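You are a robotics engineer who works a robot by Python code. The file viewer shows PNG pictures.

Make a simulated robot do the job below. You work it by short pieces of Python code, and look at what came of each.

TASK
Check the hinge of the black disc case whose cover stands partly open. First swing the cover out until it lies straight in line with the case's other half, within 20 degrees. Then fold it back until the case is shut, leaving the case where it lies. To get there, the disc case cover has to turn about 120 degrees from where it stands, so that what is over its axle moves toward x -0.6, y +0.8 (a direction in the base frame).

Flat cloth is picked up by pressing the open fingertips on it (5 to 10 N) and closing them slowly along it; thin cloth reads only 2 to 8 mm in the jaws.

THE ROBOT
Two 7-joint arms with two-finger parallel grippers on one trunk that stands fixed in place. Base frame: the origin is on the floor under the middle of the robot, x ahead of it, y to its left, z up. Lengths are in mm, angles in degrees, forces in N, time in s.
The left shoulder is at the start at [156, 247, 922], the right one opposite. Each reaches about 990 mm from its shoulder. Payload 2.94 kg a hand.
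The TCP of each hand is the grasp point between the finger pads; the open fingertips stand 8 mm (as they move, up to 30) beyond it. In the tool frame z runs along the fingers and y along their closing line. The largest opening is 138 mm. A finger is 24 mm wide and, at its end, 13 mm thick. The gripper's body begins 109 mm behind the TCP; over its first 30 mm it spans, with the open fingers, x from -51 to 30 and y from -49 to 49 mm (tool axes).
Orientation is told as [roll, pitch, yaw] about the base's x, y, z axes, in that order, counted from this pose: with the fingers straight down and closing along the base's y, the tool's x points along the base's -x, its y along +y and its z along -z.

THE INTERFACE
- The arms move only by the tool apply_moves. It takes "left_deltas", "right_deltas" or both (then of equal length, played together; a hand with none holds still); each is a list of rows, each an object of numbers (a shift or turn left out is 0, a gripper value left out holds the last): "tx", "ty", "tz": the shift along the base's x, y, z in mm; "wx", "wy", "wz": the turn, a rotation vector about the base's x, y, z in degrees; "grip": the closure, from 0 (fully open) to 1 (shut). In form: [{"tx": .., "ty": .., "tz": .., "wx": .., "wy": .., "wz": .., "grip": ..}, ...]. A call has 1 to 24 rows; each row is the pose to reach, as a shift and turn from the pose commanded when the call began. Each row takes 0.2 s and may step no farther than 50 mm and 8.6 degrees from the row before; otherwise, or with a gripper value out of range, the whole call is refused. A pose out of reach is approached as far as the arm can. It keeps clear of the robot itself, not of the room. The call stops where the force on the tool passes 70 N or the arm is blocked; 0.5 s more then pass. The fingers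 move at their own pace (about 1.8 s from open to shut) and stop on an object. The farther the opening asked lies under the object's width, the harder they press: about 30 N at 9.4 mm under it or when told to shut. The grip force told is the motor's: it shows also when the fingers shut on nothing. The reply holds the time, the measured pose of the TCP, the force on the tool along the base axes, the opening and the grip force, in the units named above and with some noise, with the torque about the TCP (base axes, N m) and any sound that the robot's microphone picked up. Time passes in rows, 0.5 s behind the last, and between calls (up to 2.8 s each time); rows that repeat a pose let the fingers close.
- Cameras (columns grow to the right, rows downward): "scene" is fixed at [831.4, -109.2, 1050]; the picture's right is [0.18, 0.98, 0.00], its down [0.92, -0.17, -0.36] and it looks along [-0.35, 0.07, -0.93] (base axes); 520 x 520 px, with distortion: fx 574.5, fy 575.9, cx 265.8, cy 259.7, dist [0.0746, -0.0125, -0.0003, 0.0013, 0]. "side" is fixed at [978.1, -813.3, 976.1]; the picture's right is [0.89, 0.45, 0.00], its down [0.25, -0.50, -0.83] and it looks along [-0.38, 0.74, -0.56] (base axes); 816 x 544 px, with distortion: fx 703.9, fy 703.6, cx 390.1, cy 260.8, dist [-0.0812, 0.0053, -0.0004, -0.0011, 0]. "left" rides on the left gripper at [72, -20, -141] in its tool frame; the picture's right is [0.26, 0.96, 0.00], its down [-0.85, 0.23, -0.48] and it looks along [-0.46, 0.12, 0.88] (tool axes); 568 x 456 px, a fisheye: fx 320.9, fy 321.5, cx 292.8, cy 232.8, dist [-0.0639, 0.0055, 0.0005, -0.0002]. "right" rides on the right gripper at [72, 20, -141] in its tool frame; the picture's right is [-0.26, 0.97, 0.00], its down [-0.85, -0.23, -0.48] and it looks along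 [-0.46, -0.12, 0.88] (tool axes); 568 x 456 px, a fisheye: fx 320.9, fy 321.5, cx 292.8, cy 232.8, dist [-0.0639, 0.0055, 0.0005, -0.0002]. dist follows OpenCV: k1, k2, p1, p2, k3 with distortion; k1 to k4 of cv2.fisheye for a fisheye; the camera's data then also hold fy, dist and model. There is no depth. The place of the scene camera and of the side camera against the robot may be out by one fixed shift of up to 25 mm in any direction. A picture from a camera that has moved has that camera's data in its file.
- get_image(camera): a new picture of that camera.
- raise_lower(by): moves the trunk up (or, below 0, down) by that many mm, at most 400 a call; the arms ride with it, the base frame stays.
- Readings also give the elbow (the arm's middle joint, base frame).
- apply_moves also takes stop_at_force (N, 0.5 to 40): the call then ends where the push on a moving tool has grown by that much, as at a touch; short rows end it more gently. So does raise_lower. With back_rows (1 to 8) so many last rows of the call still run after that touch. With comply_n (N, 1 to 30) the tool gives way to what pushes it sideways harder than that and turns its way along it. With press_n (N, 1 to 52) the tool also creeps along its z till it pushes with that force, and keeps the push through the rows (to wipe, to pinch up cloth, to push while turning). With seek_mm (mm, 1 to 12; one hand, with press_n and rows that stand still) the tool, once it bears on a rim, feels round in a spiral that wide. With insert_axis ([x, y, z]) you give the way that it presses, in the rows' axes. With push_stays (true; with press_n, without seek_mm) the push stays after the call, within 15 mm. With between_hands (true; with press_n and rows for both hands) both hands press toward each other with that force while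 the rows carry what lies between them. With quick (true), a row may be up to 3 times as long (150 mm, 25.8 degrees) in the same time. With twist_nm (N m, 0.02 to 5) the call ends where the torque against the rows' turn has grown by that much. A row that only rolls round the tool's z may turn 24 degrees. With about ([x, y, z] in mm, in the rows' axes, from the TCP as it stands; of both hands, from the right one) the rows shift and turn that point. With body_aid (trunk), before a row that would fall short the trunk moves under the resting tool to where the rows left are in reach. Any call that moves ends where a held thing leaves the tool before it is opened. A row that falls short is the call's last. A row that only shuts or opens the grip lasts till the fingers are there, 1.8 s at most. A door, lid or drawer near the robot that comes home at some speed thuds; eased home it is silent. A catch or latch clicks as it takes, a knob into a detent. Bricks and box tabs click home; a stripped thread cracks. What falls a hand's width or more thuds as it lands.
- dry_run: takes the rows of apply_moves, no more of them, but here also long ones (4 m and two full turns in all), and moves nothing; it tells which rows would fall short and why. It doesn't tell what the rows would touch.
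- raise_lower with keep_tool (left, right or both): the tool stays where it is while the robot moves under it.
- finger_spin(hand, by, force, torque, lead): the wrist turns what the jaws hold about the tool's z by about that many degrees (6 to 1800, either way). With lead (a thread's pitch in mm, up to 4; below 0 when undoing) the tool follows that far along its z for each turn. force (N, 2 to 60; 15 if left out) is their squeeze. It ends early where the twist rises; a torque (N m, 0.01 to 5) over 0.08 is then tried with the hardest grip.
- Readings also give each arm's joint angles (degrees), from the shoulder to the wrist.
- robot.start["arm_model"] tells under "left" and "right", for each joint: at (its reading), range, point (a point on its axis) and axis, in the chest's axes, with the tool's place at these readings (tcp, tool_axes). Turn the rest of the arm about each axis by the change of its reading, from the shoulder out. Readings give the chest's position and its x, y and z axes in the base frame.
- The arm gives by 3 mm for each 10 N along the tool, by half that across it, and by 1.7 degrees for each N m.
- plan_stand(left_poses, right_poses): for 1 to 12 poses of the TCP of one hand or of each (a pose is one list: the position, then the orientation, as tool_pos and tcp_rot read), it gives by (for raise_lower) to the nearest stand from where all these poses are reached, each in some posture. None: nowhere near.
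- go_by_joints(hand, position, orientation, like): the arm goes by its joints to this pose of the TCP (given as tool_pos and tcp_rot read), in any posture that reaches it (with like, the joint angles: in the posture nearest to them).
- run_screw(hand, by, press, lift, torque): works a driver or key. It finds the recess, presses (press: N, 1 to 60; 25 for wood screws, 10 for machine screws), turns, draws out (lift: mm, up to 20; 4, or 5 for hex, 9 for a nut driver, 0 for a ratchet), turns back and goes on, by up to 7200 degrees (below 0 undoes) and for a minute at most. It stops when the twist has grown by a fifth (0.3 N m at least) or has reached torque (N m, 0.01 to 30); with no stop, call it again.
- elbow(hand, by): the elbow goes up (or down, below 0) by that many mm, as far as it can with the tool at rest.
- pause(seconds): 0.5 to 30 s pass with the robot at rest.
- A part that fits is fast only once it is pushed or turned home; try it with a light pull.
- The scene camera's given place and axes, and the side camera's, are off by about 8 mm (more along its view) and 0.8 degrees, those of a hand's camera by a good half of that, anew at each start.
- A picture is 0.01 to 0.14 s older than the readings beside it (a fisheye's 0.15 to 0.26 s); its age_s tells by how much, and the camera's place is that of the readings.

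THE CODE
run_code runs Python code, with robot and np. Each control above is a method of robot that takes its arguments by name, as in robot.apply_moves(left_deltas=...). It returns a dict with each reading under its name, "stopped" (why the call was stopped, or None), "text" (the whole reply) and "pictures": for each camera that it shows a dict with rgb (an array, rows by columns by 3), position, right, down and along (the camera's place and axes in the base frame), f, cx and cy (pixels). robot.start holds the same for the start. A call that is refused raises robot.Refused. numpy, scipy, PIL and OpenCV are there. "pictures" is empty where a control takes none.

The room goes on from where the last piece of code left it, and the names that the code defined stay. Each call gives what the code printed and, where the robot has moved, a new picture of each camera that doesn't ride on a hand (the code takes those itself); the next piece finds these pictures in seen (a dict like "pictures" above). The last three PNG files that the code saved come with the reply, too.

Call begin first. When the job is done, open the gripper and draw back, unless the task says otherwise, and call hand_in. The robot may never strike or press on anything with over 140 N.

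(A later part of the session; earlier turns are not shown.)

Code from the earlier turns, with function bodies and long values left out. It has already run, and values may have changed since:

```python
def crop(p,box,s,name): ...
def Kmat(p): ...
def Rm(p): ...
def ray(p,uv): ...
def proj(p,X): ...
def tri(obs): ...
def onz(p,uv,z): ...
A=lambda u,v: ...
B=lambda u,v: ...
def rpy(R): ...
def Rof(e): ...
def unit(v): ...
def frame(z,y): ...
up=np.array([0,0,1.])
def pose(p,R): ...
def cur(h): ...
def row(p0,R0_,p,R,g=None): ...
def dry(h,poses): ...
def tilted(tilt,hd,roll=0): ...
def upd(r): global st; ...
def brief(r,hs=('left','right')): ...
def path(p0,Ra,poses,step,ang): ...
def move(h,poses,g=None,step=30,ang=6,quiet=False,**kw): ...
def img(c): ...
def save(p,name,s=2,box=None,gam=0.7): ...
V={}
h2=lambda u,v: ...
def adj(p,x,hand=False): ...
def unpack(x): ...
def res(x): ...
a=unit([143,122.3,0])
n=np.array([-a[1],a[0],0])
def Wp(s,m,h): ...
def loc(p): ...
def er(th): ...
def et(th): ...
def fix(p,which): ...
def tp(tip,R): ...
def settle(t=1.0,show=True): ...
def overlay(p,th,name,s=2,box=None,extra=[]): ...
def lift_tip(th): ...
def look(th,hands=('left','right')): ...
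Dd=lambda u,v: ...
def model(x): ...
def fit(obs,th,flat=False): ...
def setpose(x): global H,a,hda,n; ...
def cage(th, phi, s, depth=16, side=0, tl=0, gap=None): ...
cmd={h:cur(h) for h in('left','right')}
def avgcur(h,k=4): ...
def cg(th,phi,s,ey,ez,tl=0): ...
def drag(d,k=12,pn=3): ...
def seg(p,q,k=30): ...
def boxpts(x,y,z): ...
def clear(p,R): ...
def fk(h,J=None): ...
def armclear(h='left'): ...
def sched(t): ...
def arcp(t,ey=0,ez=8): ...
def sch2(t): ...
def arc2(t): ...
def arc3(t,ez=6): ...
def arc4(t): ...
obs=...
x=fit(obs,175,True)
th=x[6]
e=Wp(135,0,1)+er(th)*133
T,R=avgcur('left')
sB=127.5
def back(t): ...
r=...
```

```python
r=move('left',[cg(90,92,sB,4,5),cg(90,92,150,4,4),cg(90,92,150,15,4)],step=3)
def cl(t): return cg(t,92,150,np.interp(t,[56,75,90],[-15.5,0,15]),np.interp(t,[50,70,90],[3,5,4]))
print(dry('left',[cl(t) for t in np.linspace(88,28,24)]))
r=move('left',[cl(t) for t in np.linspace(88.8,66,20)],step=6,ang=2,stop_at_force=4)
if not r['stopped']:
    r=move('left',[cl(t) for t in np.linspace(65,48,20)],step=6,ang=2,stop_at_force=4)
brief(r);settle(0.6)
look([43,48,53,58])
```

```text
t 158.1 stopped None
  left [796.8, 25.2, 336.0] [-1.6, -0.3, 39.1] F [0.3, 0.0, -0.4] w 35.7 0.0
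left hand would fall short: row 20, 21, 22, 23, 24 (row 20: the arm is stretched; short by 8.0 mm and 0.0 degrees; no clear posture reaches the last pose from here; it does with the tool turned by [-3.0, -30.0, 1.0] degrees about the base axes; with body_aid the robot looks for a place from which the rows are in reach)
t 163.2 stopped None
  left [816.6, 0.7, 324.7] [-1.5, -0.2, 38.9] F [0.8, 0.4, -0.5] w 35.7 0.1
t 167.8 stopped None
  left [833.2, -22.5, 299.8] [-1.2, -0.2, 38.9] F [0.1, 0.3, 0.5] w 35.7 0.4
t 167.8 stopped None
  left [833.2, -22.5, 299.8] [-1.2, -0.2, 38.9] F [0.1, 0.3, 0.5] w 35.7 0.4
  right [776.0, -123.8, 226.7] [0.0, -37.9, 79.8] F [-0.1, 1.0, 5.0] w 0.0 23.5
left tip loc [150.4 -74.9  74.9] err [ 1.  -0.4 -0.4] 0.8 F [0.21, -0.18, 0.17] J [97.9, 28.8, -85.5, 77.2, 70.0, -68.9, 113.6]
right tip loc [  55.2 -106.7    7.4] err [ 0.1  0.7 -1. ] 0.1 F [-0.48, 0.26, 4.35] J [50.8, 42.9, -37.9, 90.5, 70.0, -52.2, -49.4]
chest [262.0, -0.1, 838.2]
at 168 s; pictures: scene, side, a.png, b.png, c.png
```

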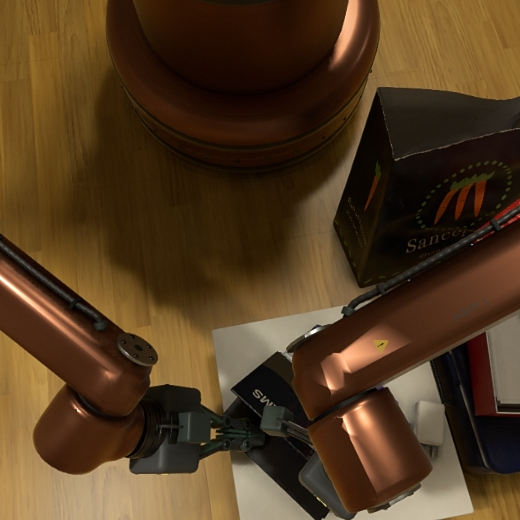

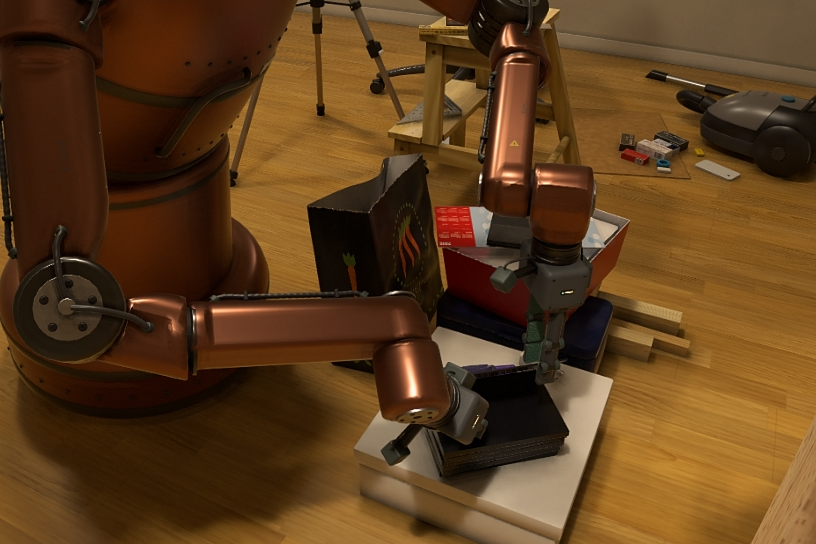

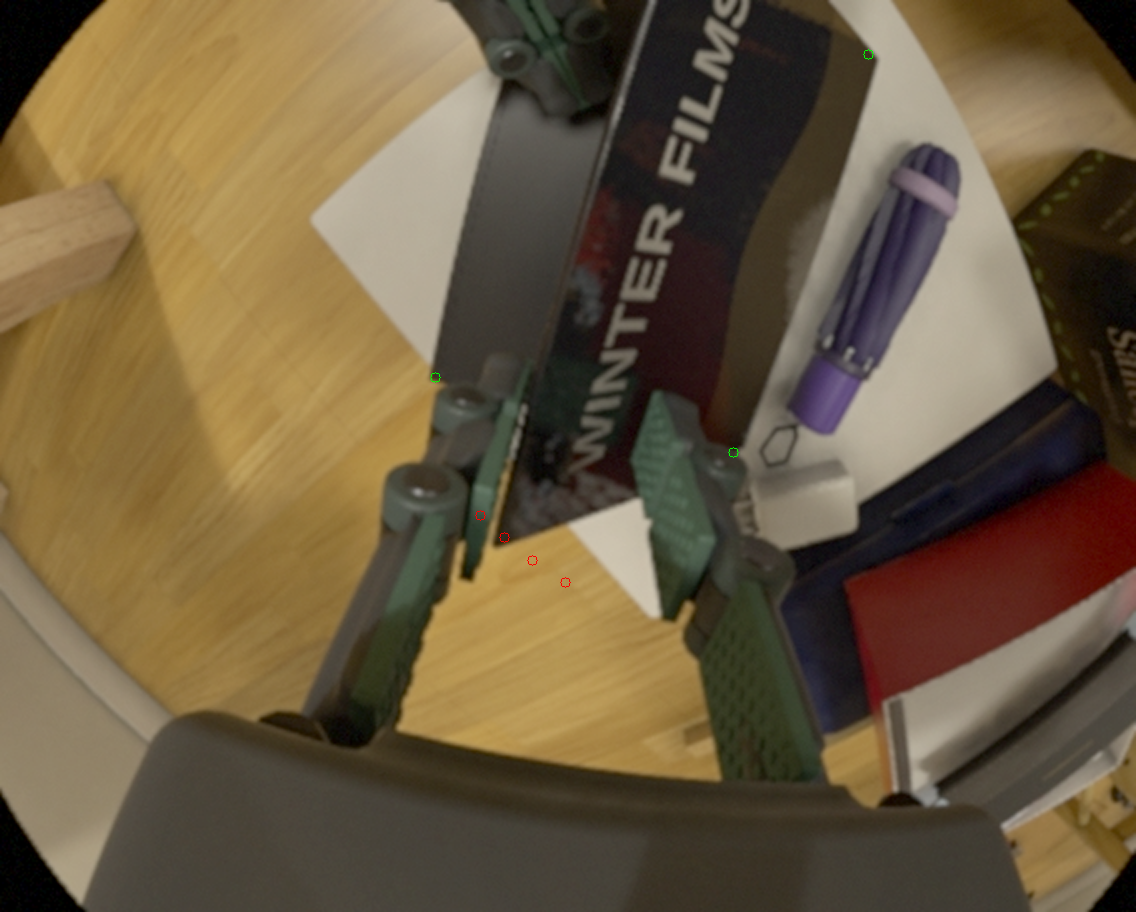

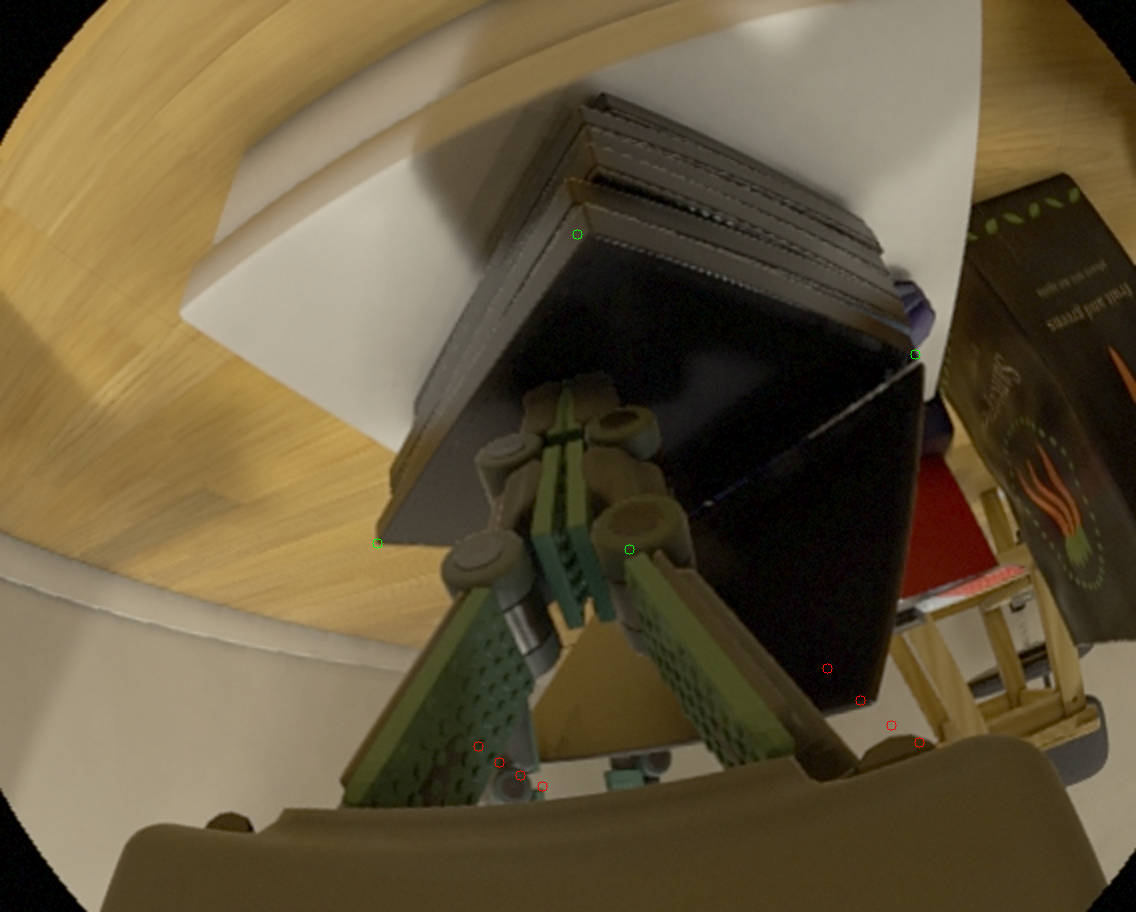

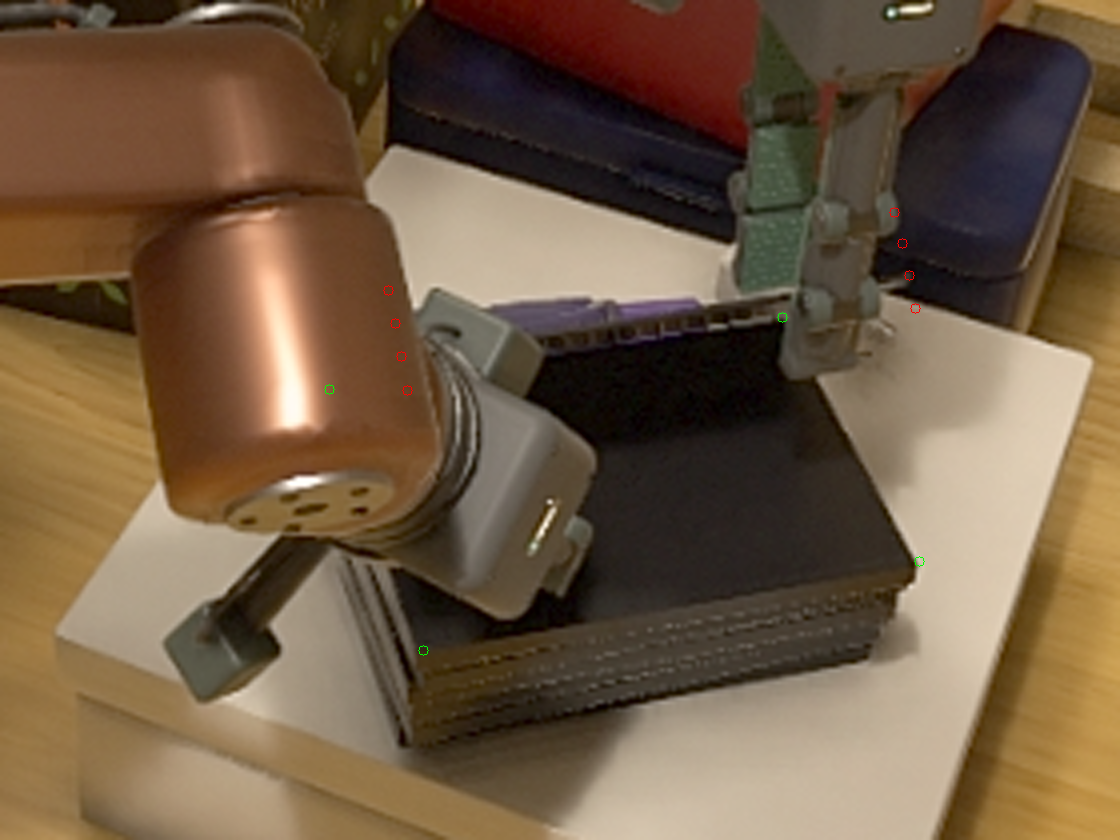

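```python
T,R=cmd['left']
seq=[(T-up*(31*f)+n*(9*f)-a*(3*f),R,36+(118-36)*f) for f in np.linspace(0.05,1,20)]
txt=dry('left',[(p,Q) for p,Q,g in seq]);print(txt)
if txt.startswith('every'):
    r=upd(robot.apply_moves(left_deltas=[row(T,R,p,Q,1-g/138) for p,Q,g in seq]));cmd['left']=seq[-1][:2];brief(r)
    settle(0.6);look([23,28,33,38])
```

```text
every row is in reach
t 173.6 stopped None
  left [823.1, -15.9, 269.7] [-1.3, 0.4, 38.9] F [-0.5, 0.5, -0.2] w 118.4 0.0
  right [776.4, -124.1, 226.7] [0.0, -37.9, 79.8] F [0.4, -0.7, 3.9] w 0.0 23.8
left tip loc [147.  -63.7  44.7] err [-0.7  1.1  0.4] 0.8 F [-0.11, 0.15, -0.16] J [95.3, 28.0, -86.2, 75.6, 68.0, -66.9, 113.2]
right tip loc [  55.4 -107.3    7.4] err [ 0.6  0.4 -1. ] 0.1 F [-0.25, -0.15, 4.47] J [50.8, 42.9, -37.8, 90.4, 70.0, -52.2, -49.5]
chest [261.9, -0.1, 838.2]
at 174 s; pictures: scene, side, a.png, b.png, c.png
```

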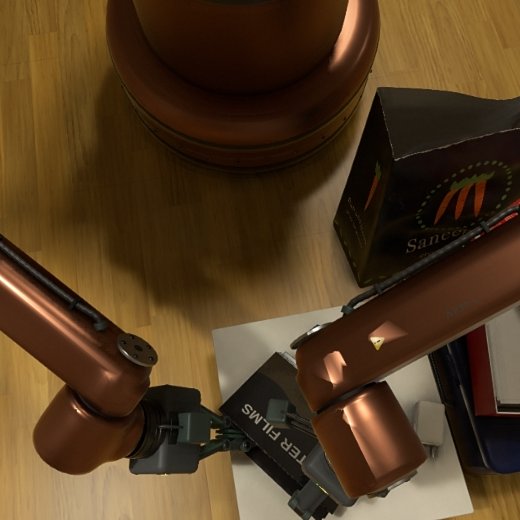

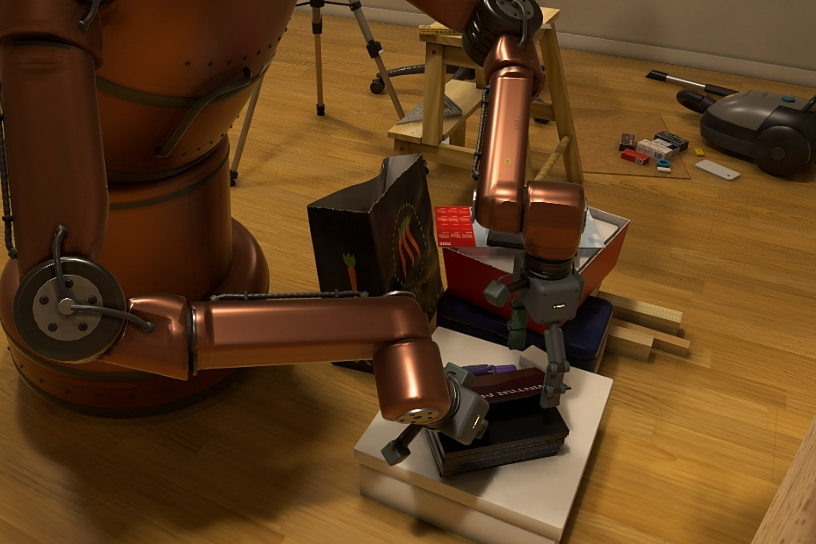

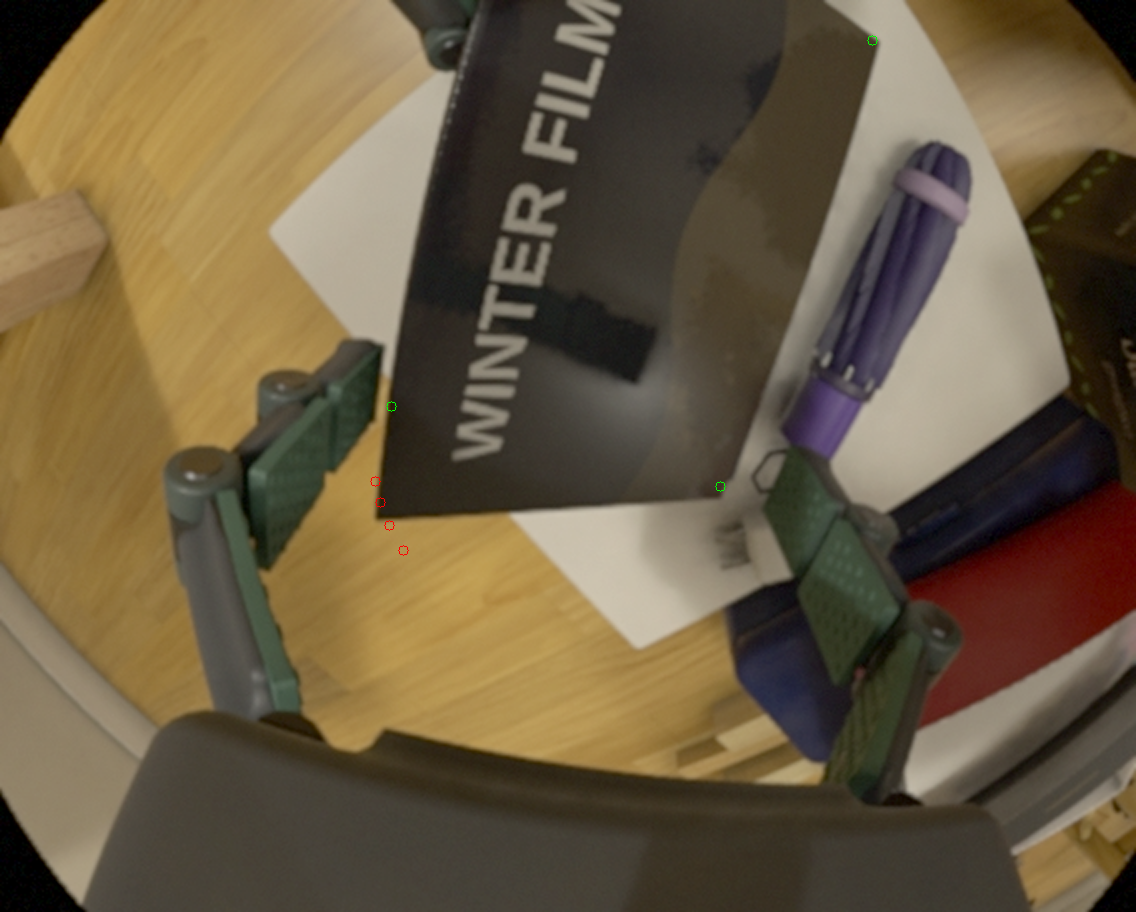

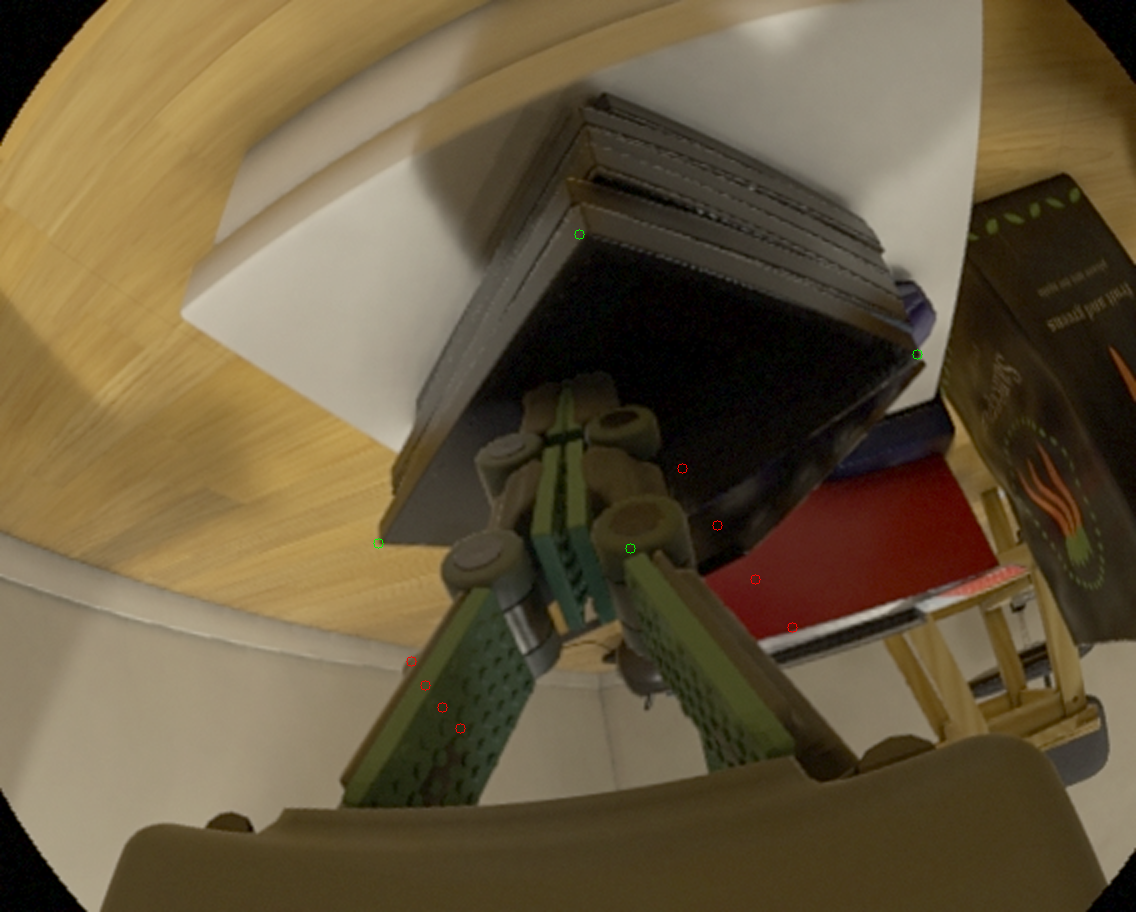

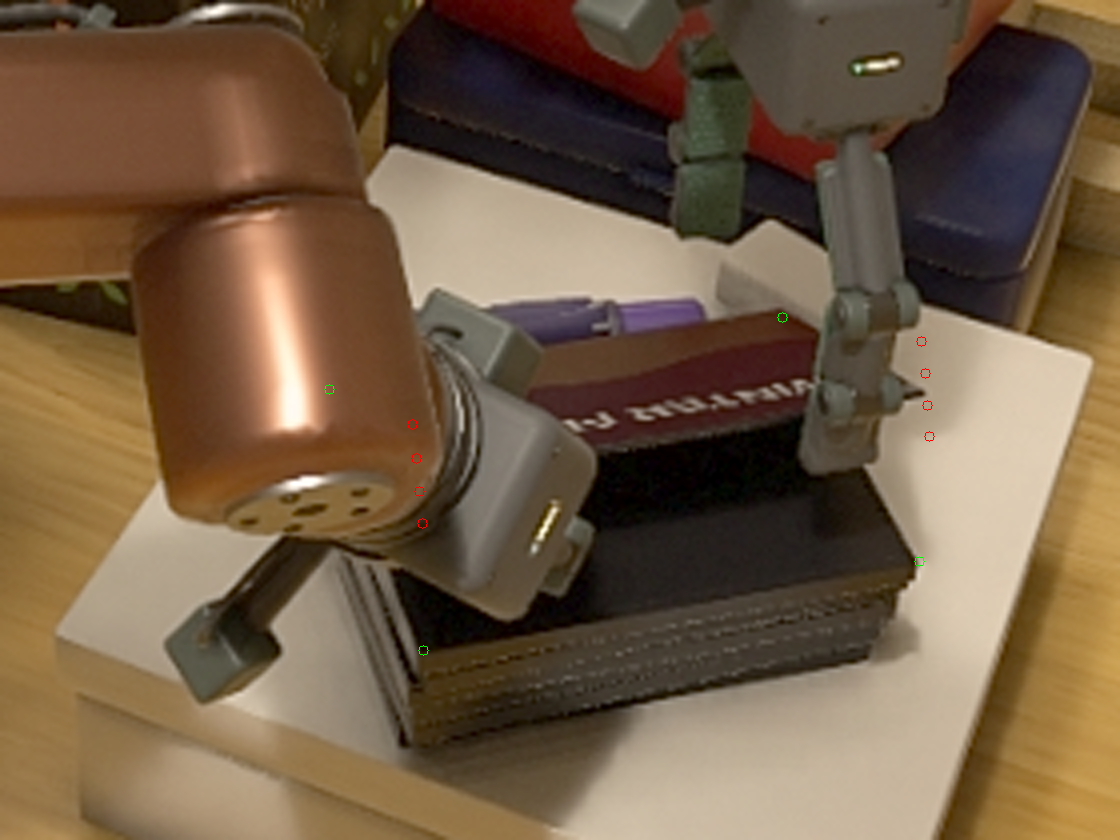

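```python
T,R=cmd['left']
r=move('left',[(T+up*50,R)],step=3)
r=move('left',[(T+up*100+n*40-a*25,R)],step=6)
settle(0.5,False)
cmd['right']=avgcur('right');T,R=cmd['right']
r=move('right',[(T+up*4.5-n*1,R),(T+up*4.5-n*22,R)],step=1.0)
settle(0.6);look([10,15,20,25])
```

```text
t 178.7 stopped None
  left [826.0, -15.8, 318.3] [-1.6, -0.3, 39.1] F [-0.7, 0.3, -0.9] w 118.4 0.0
t 181.7 stopped None
  left [780.3, 0.7, 368.4] [-1.9, -0.1, 38.8] F [-0.4, 0.1, 0.9] w 118.4 0.0
t 188.2 stopped None
  right [788.7, -138.8, 230.2] [0.2, -38.1, 79.8] F [-0.7, -0.8, -0.7] w 0.0 18.5
left tip loc [124.7 -25.1 142.4] err [ 1.9  1.8 -1.9] 0.2 F [-0.04, -0.04, 0.0] J [100.5, 39.7, -85.2, 99.8, 69.2, -73.8, 125.0]
right tip loc [  55.7 -126.5   10.9] err [-1.3  2.  -1. ] 0.2 F [-0.12, -0.13, -0.01] J [51.7, 43.5, -36.6, 88.3, 73.1, -53.0, -52.6]
chest [262.4, -0.9, 837.5]
at 189 s; pictures: scene, side, a.png, b.png, c.png
```

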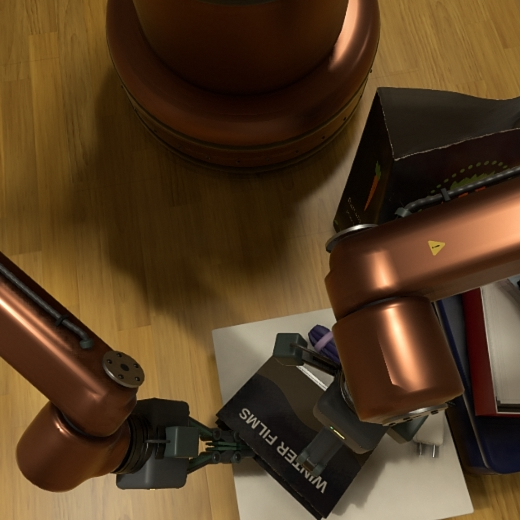

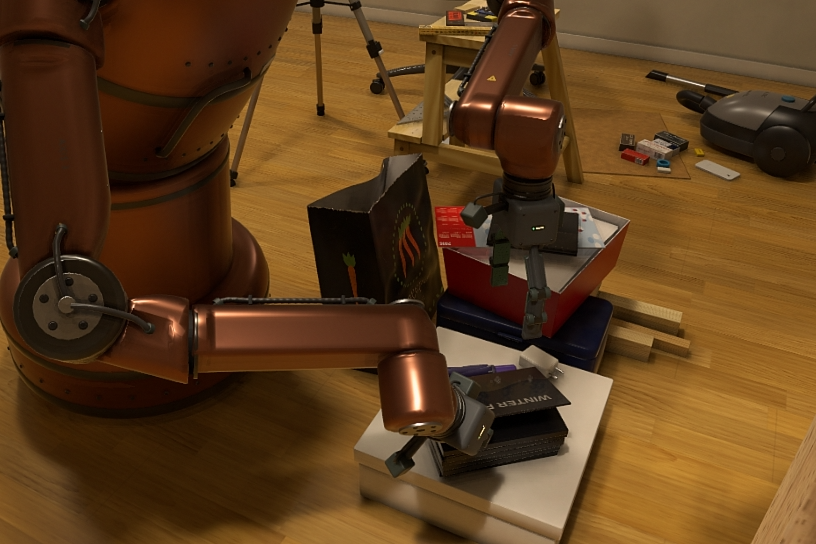

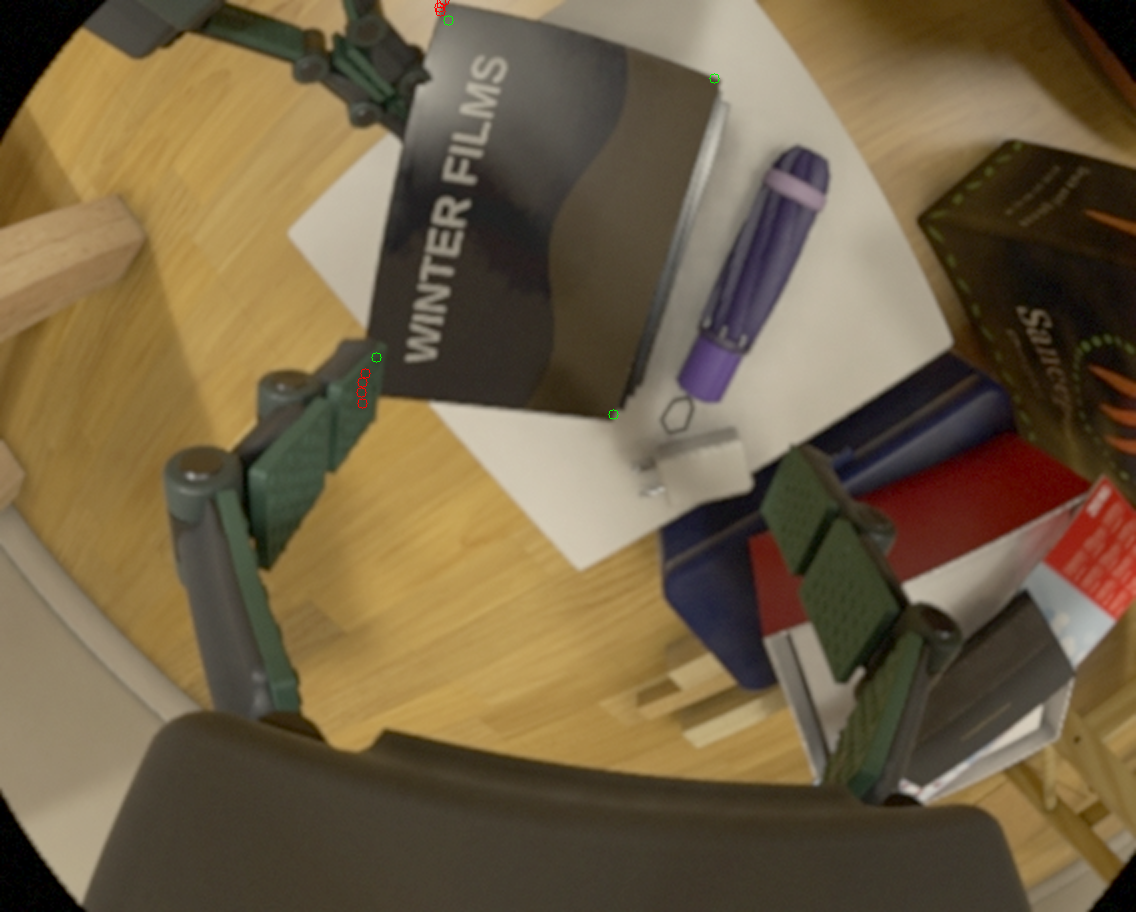

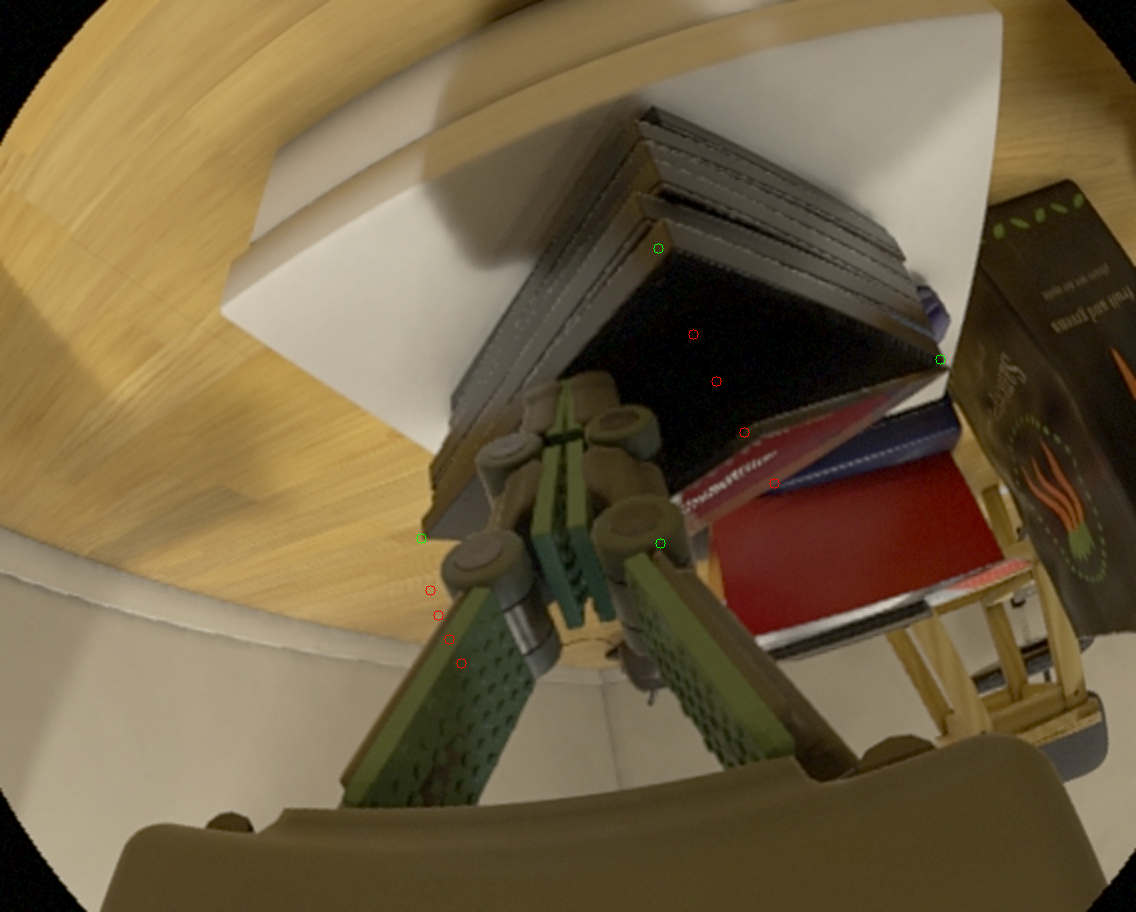

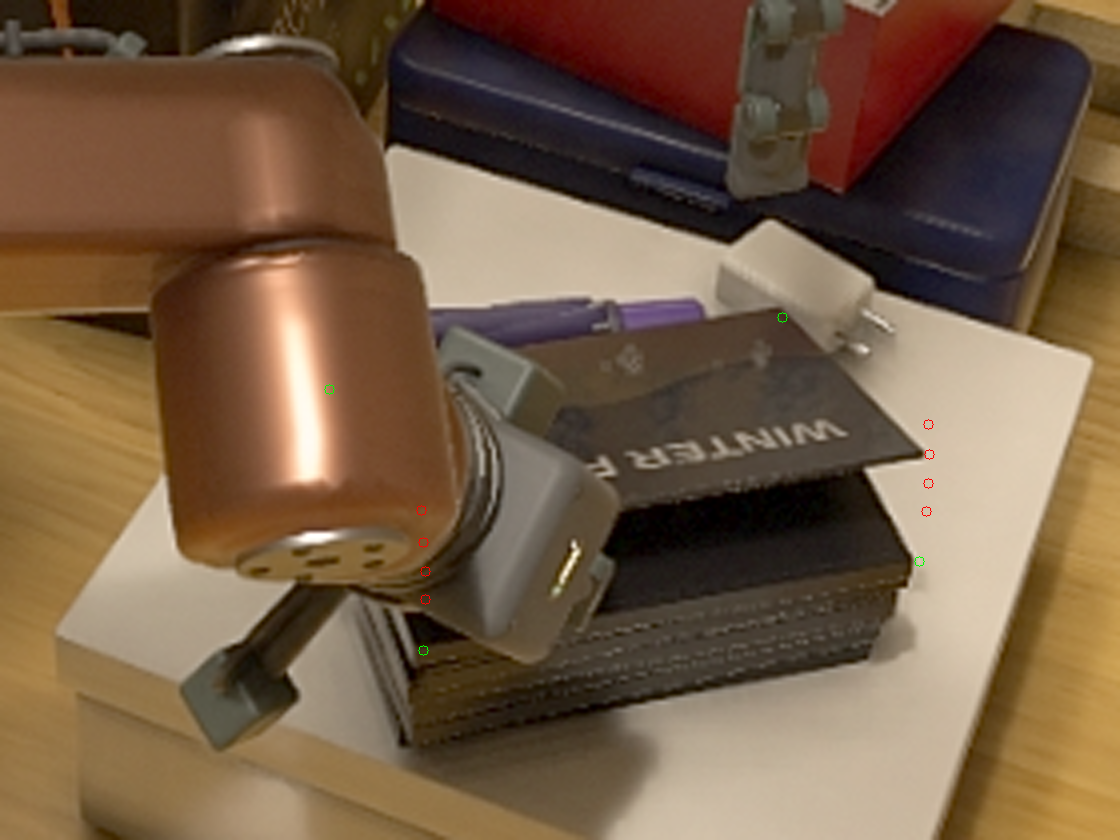

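```python
T,R=cmd['right']
r=move('right',[(T-n*14,R)],step=0.8)
settle(0.6);look([5,10,15,20])
```

```text
t 192.6 stopped None
  right [795.2, -150.0, 230.0] [0.4, -38.0, 79.5] F [-0.5, 0.1, 0.2] w 0.0 19.0
left tip loc [124.8 -25.1 142.3] err [ 2.   1.8 -2. ] 0.2 F [-0.08, 0.01, 0.01] J [100.5, 39.7, -85.2, 99.8, 69.2, -73.8, 125.0]
right tip loc [  53.7 -139.3   10.7] err [-3.6  1.7 -1.2] 0.3 F [-0.25, 0.18, 0.21] J [52.4, 43.9, -36.0, 86.6, 74.9, -53.6, -54.4]
chest [262.4, -0.9, 837.5]
at 193 s; pictures: scene, side, a.png, b.png, c.png
```

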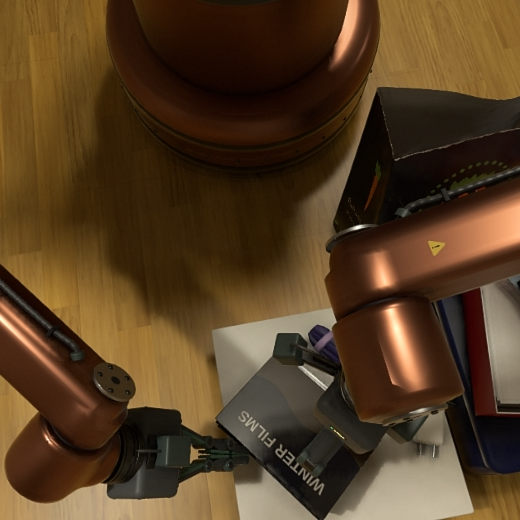

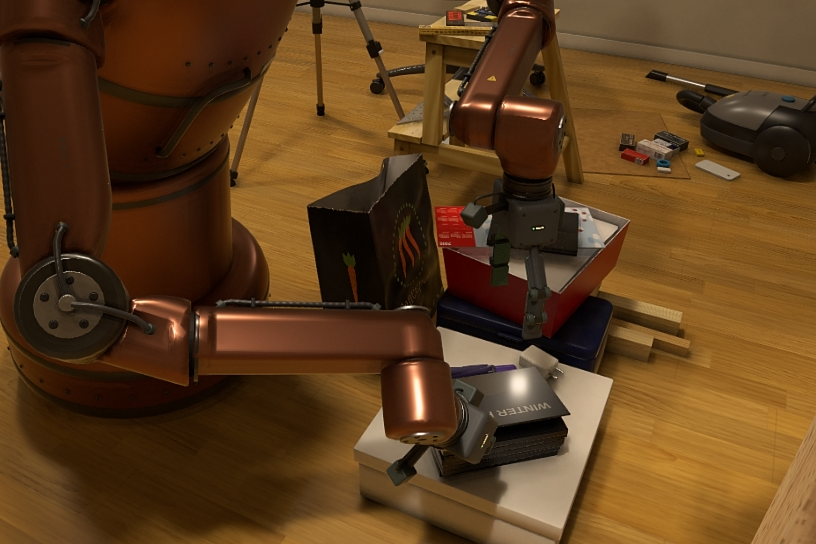

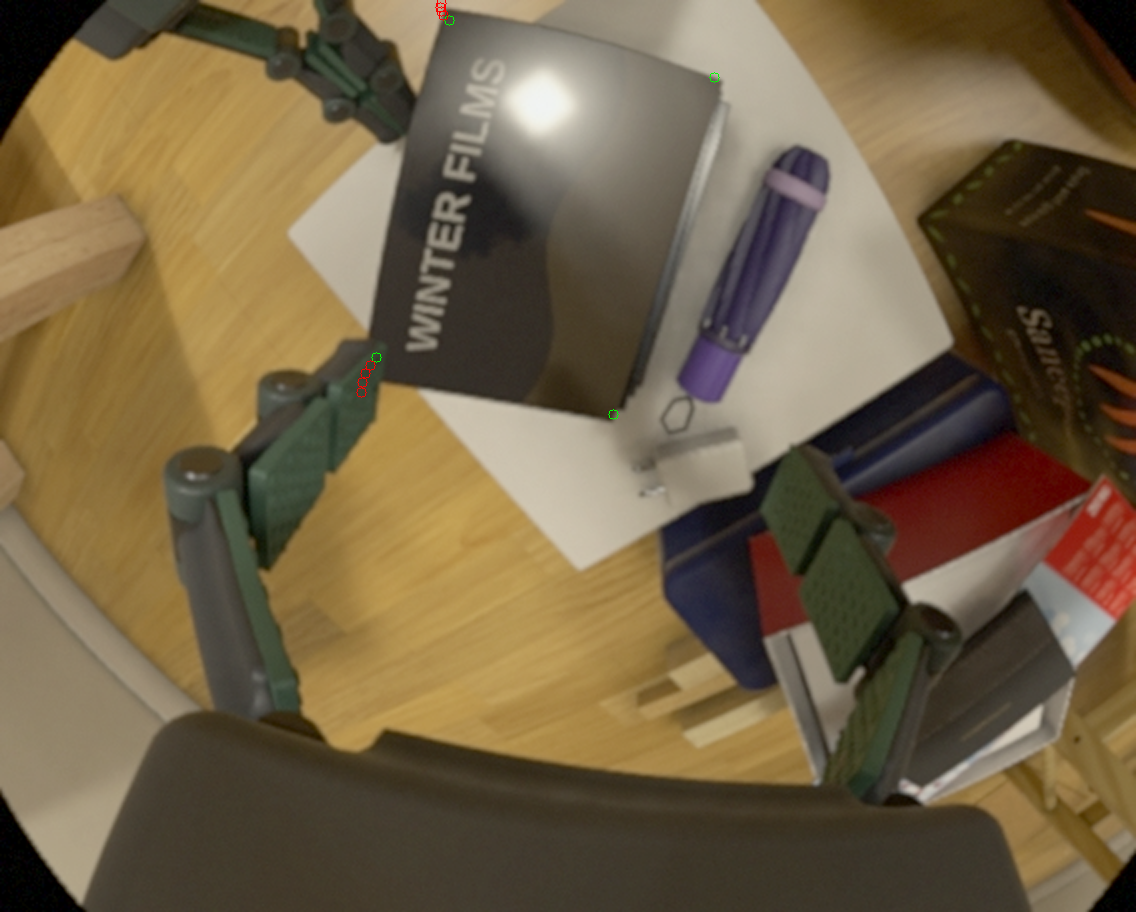

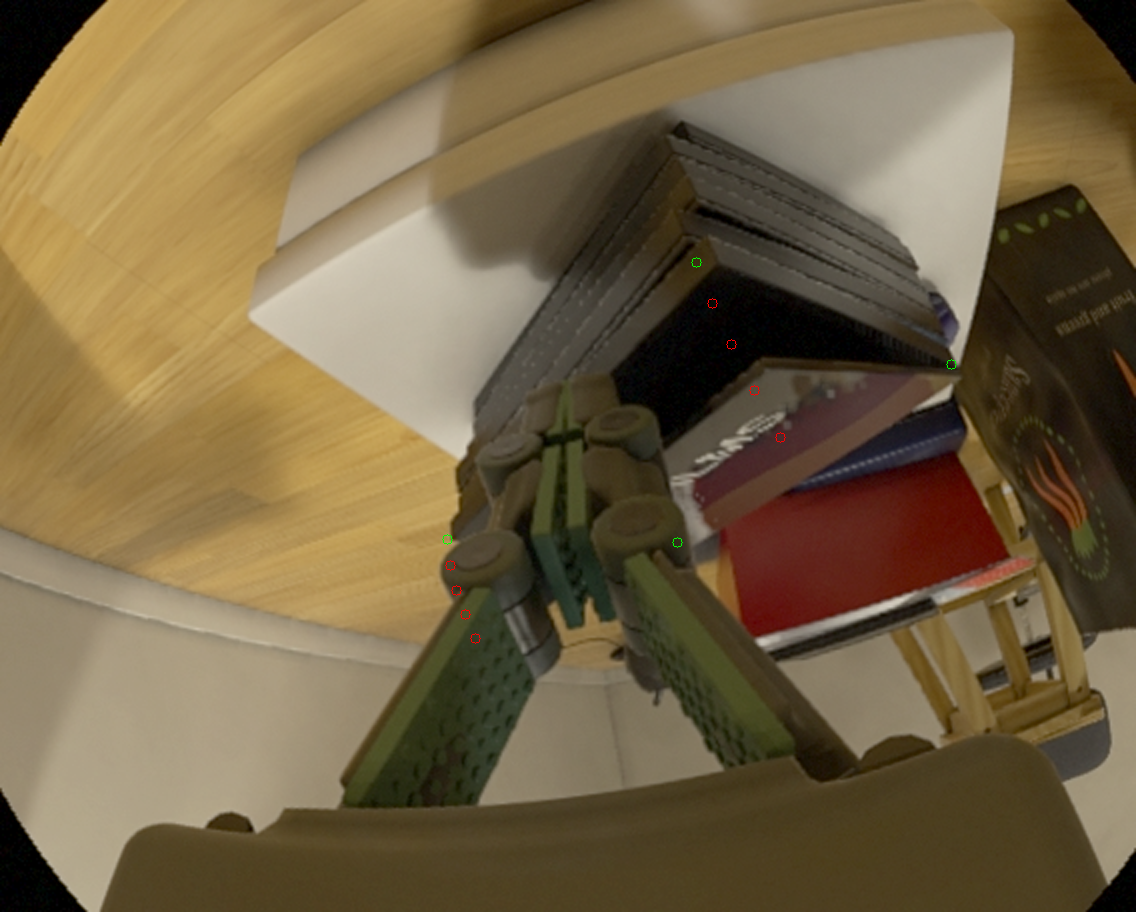

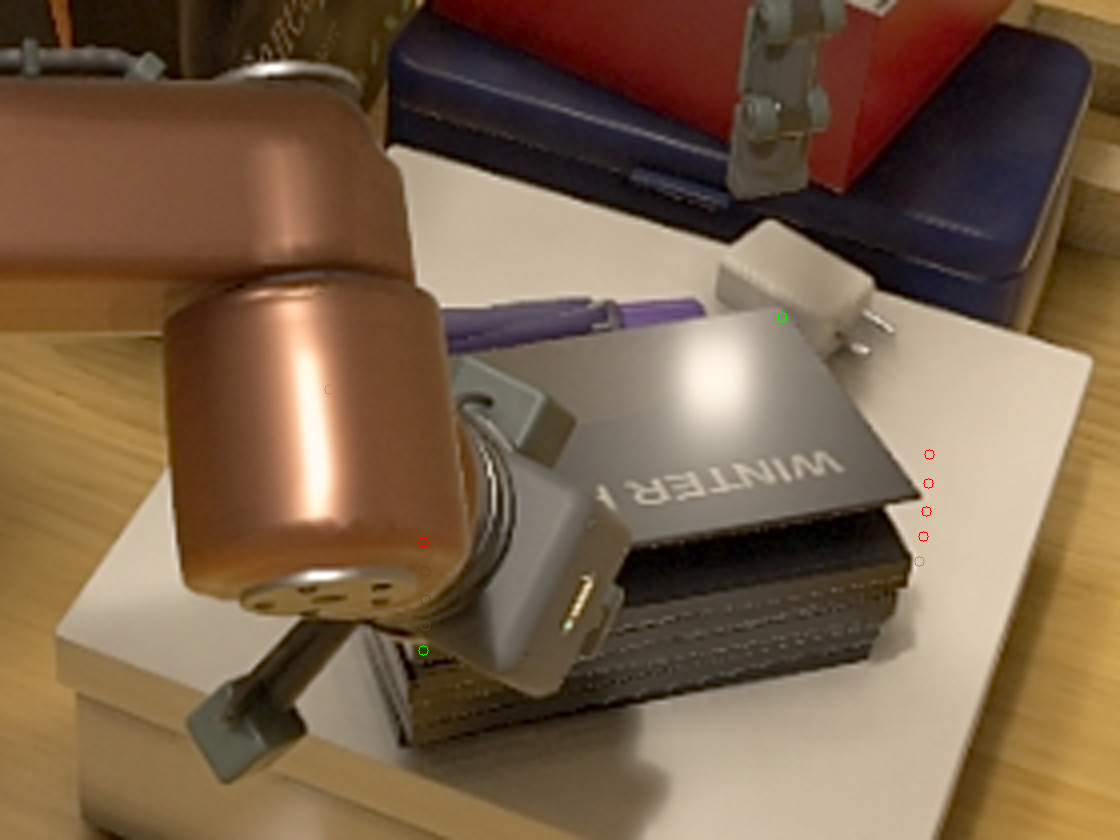

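```python
T,R=cmd['right']
r=move('right',[(T-n*3-up*2,R),(T-n*6-up*7,R),(T-n*20-up*9,R)],step=0.8)
print(r['text'])
settle(0.8);look([0,5,10])
```

```text
t 200.9 stopped None
  right [809.8, -164.8, 220.1] [0.4, -38.1, 79.8] F [1.2, -0.1, -0.1] w 0.0 18.0
time: 200.9
left_tool_pos: [781.4, 0.5, 367.2]
left_tcp_rot: [-1.9, -0.1, 38.8]
left_force: [0.9, 0.0, 1.1]
left_wrist_torque: [-0.03, 0.01, -0.01]
left_grip_width: 118.4
left_finger_force: 0.1
left_joint angles: [100.5, 39.7, -85.2, 99.8, 69.2, -73.8, 125.0]
left_elbow: [571.0, 330.1, 777.4]
right_tool_pos: [809.8, -164.8, 220.1]
right_tcp_rot: [0.4, -38.1, 79.8]
right_force: [1.2, -0.1, -0.1]
right_wrist_torque: [0.02, -0.03, 0.01]
right_grip_width: 0.0
right_finger_force: 18.0
right_joint angles: [53.9, 43.2, -35.0, 81.4, 78.1, -54.5, -59.7]
right_elbow: [402.8, -441.0, 585.2]
right joints allow a turn about the tool's z of: [250.0, -90.0]
trunk travel left (down, up): [-13.0, 721.0]
chest position: [262.6, -0.9, 837.4]
chest axes: [[0.8307, 0.0001, -0.5567], [0.0, 1.0, 0.0002], [0.5567, -0.0002, 0.8307]]
stops so far: 1
left tip loc [125.  -25.2 142.3] err [ 2.2  1.9 -2. ] 0.2 F [0.21, 0.12, -0.11] J [100.5, 39.7, -85.2, 99.8, 69.2, -73.8, 125.0]
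right tip loc [  56.  -160.1    1.2] err [-1.2  2.4 -1.8] 0.3 F [0.25, -0.34, 0.08] J [53.9, 43.2, -35.0, 81.3, 78.1, -54.5, -59.7]
chest [262.6, -0.9, 837.4]
at 202 s; pictures: scene, side, a.png, b.png, c.png
```

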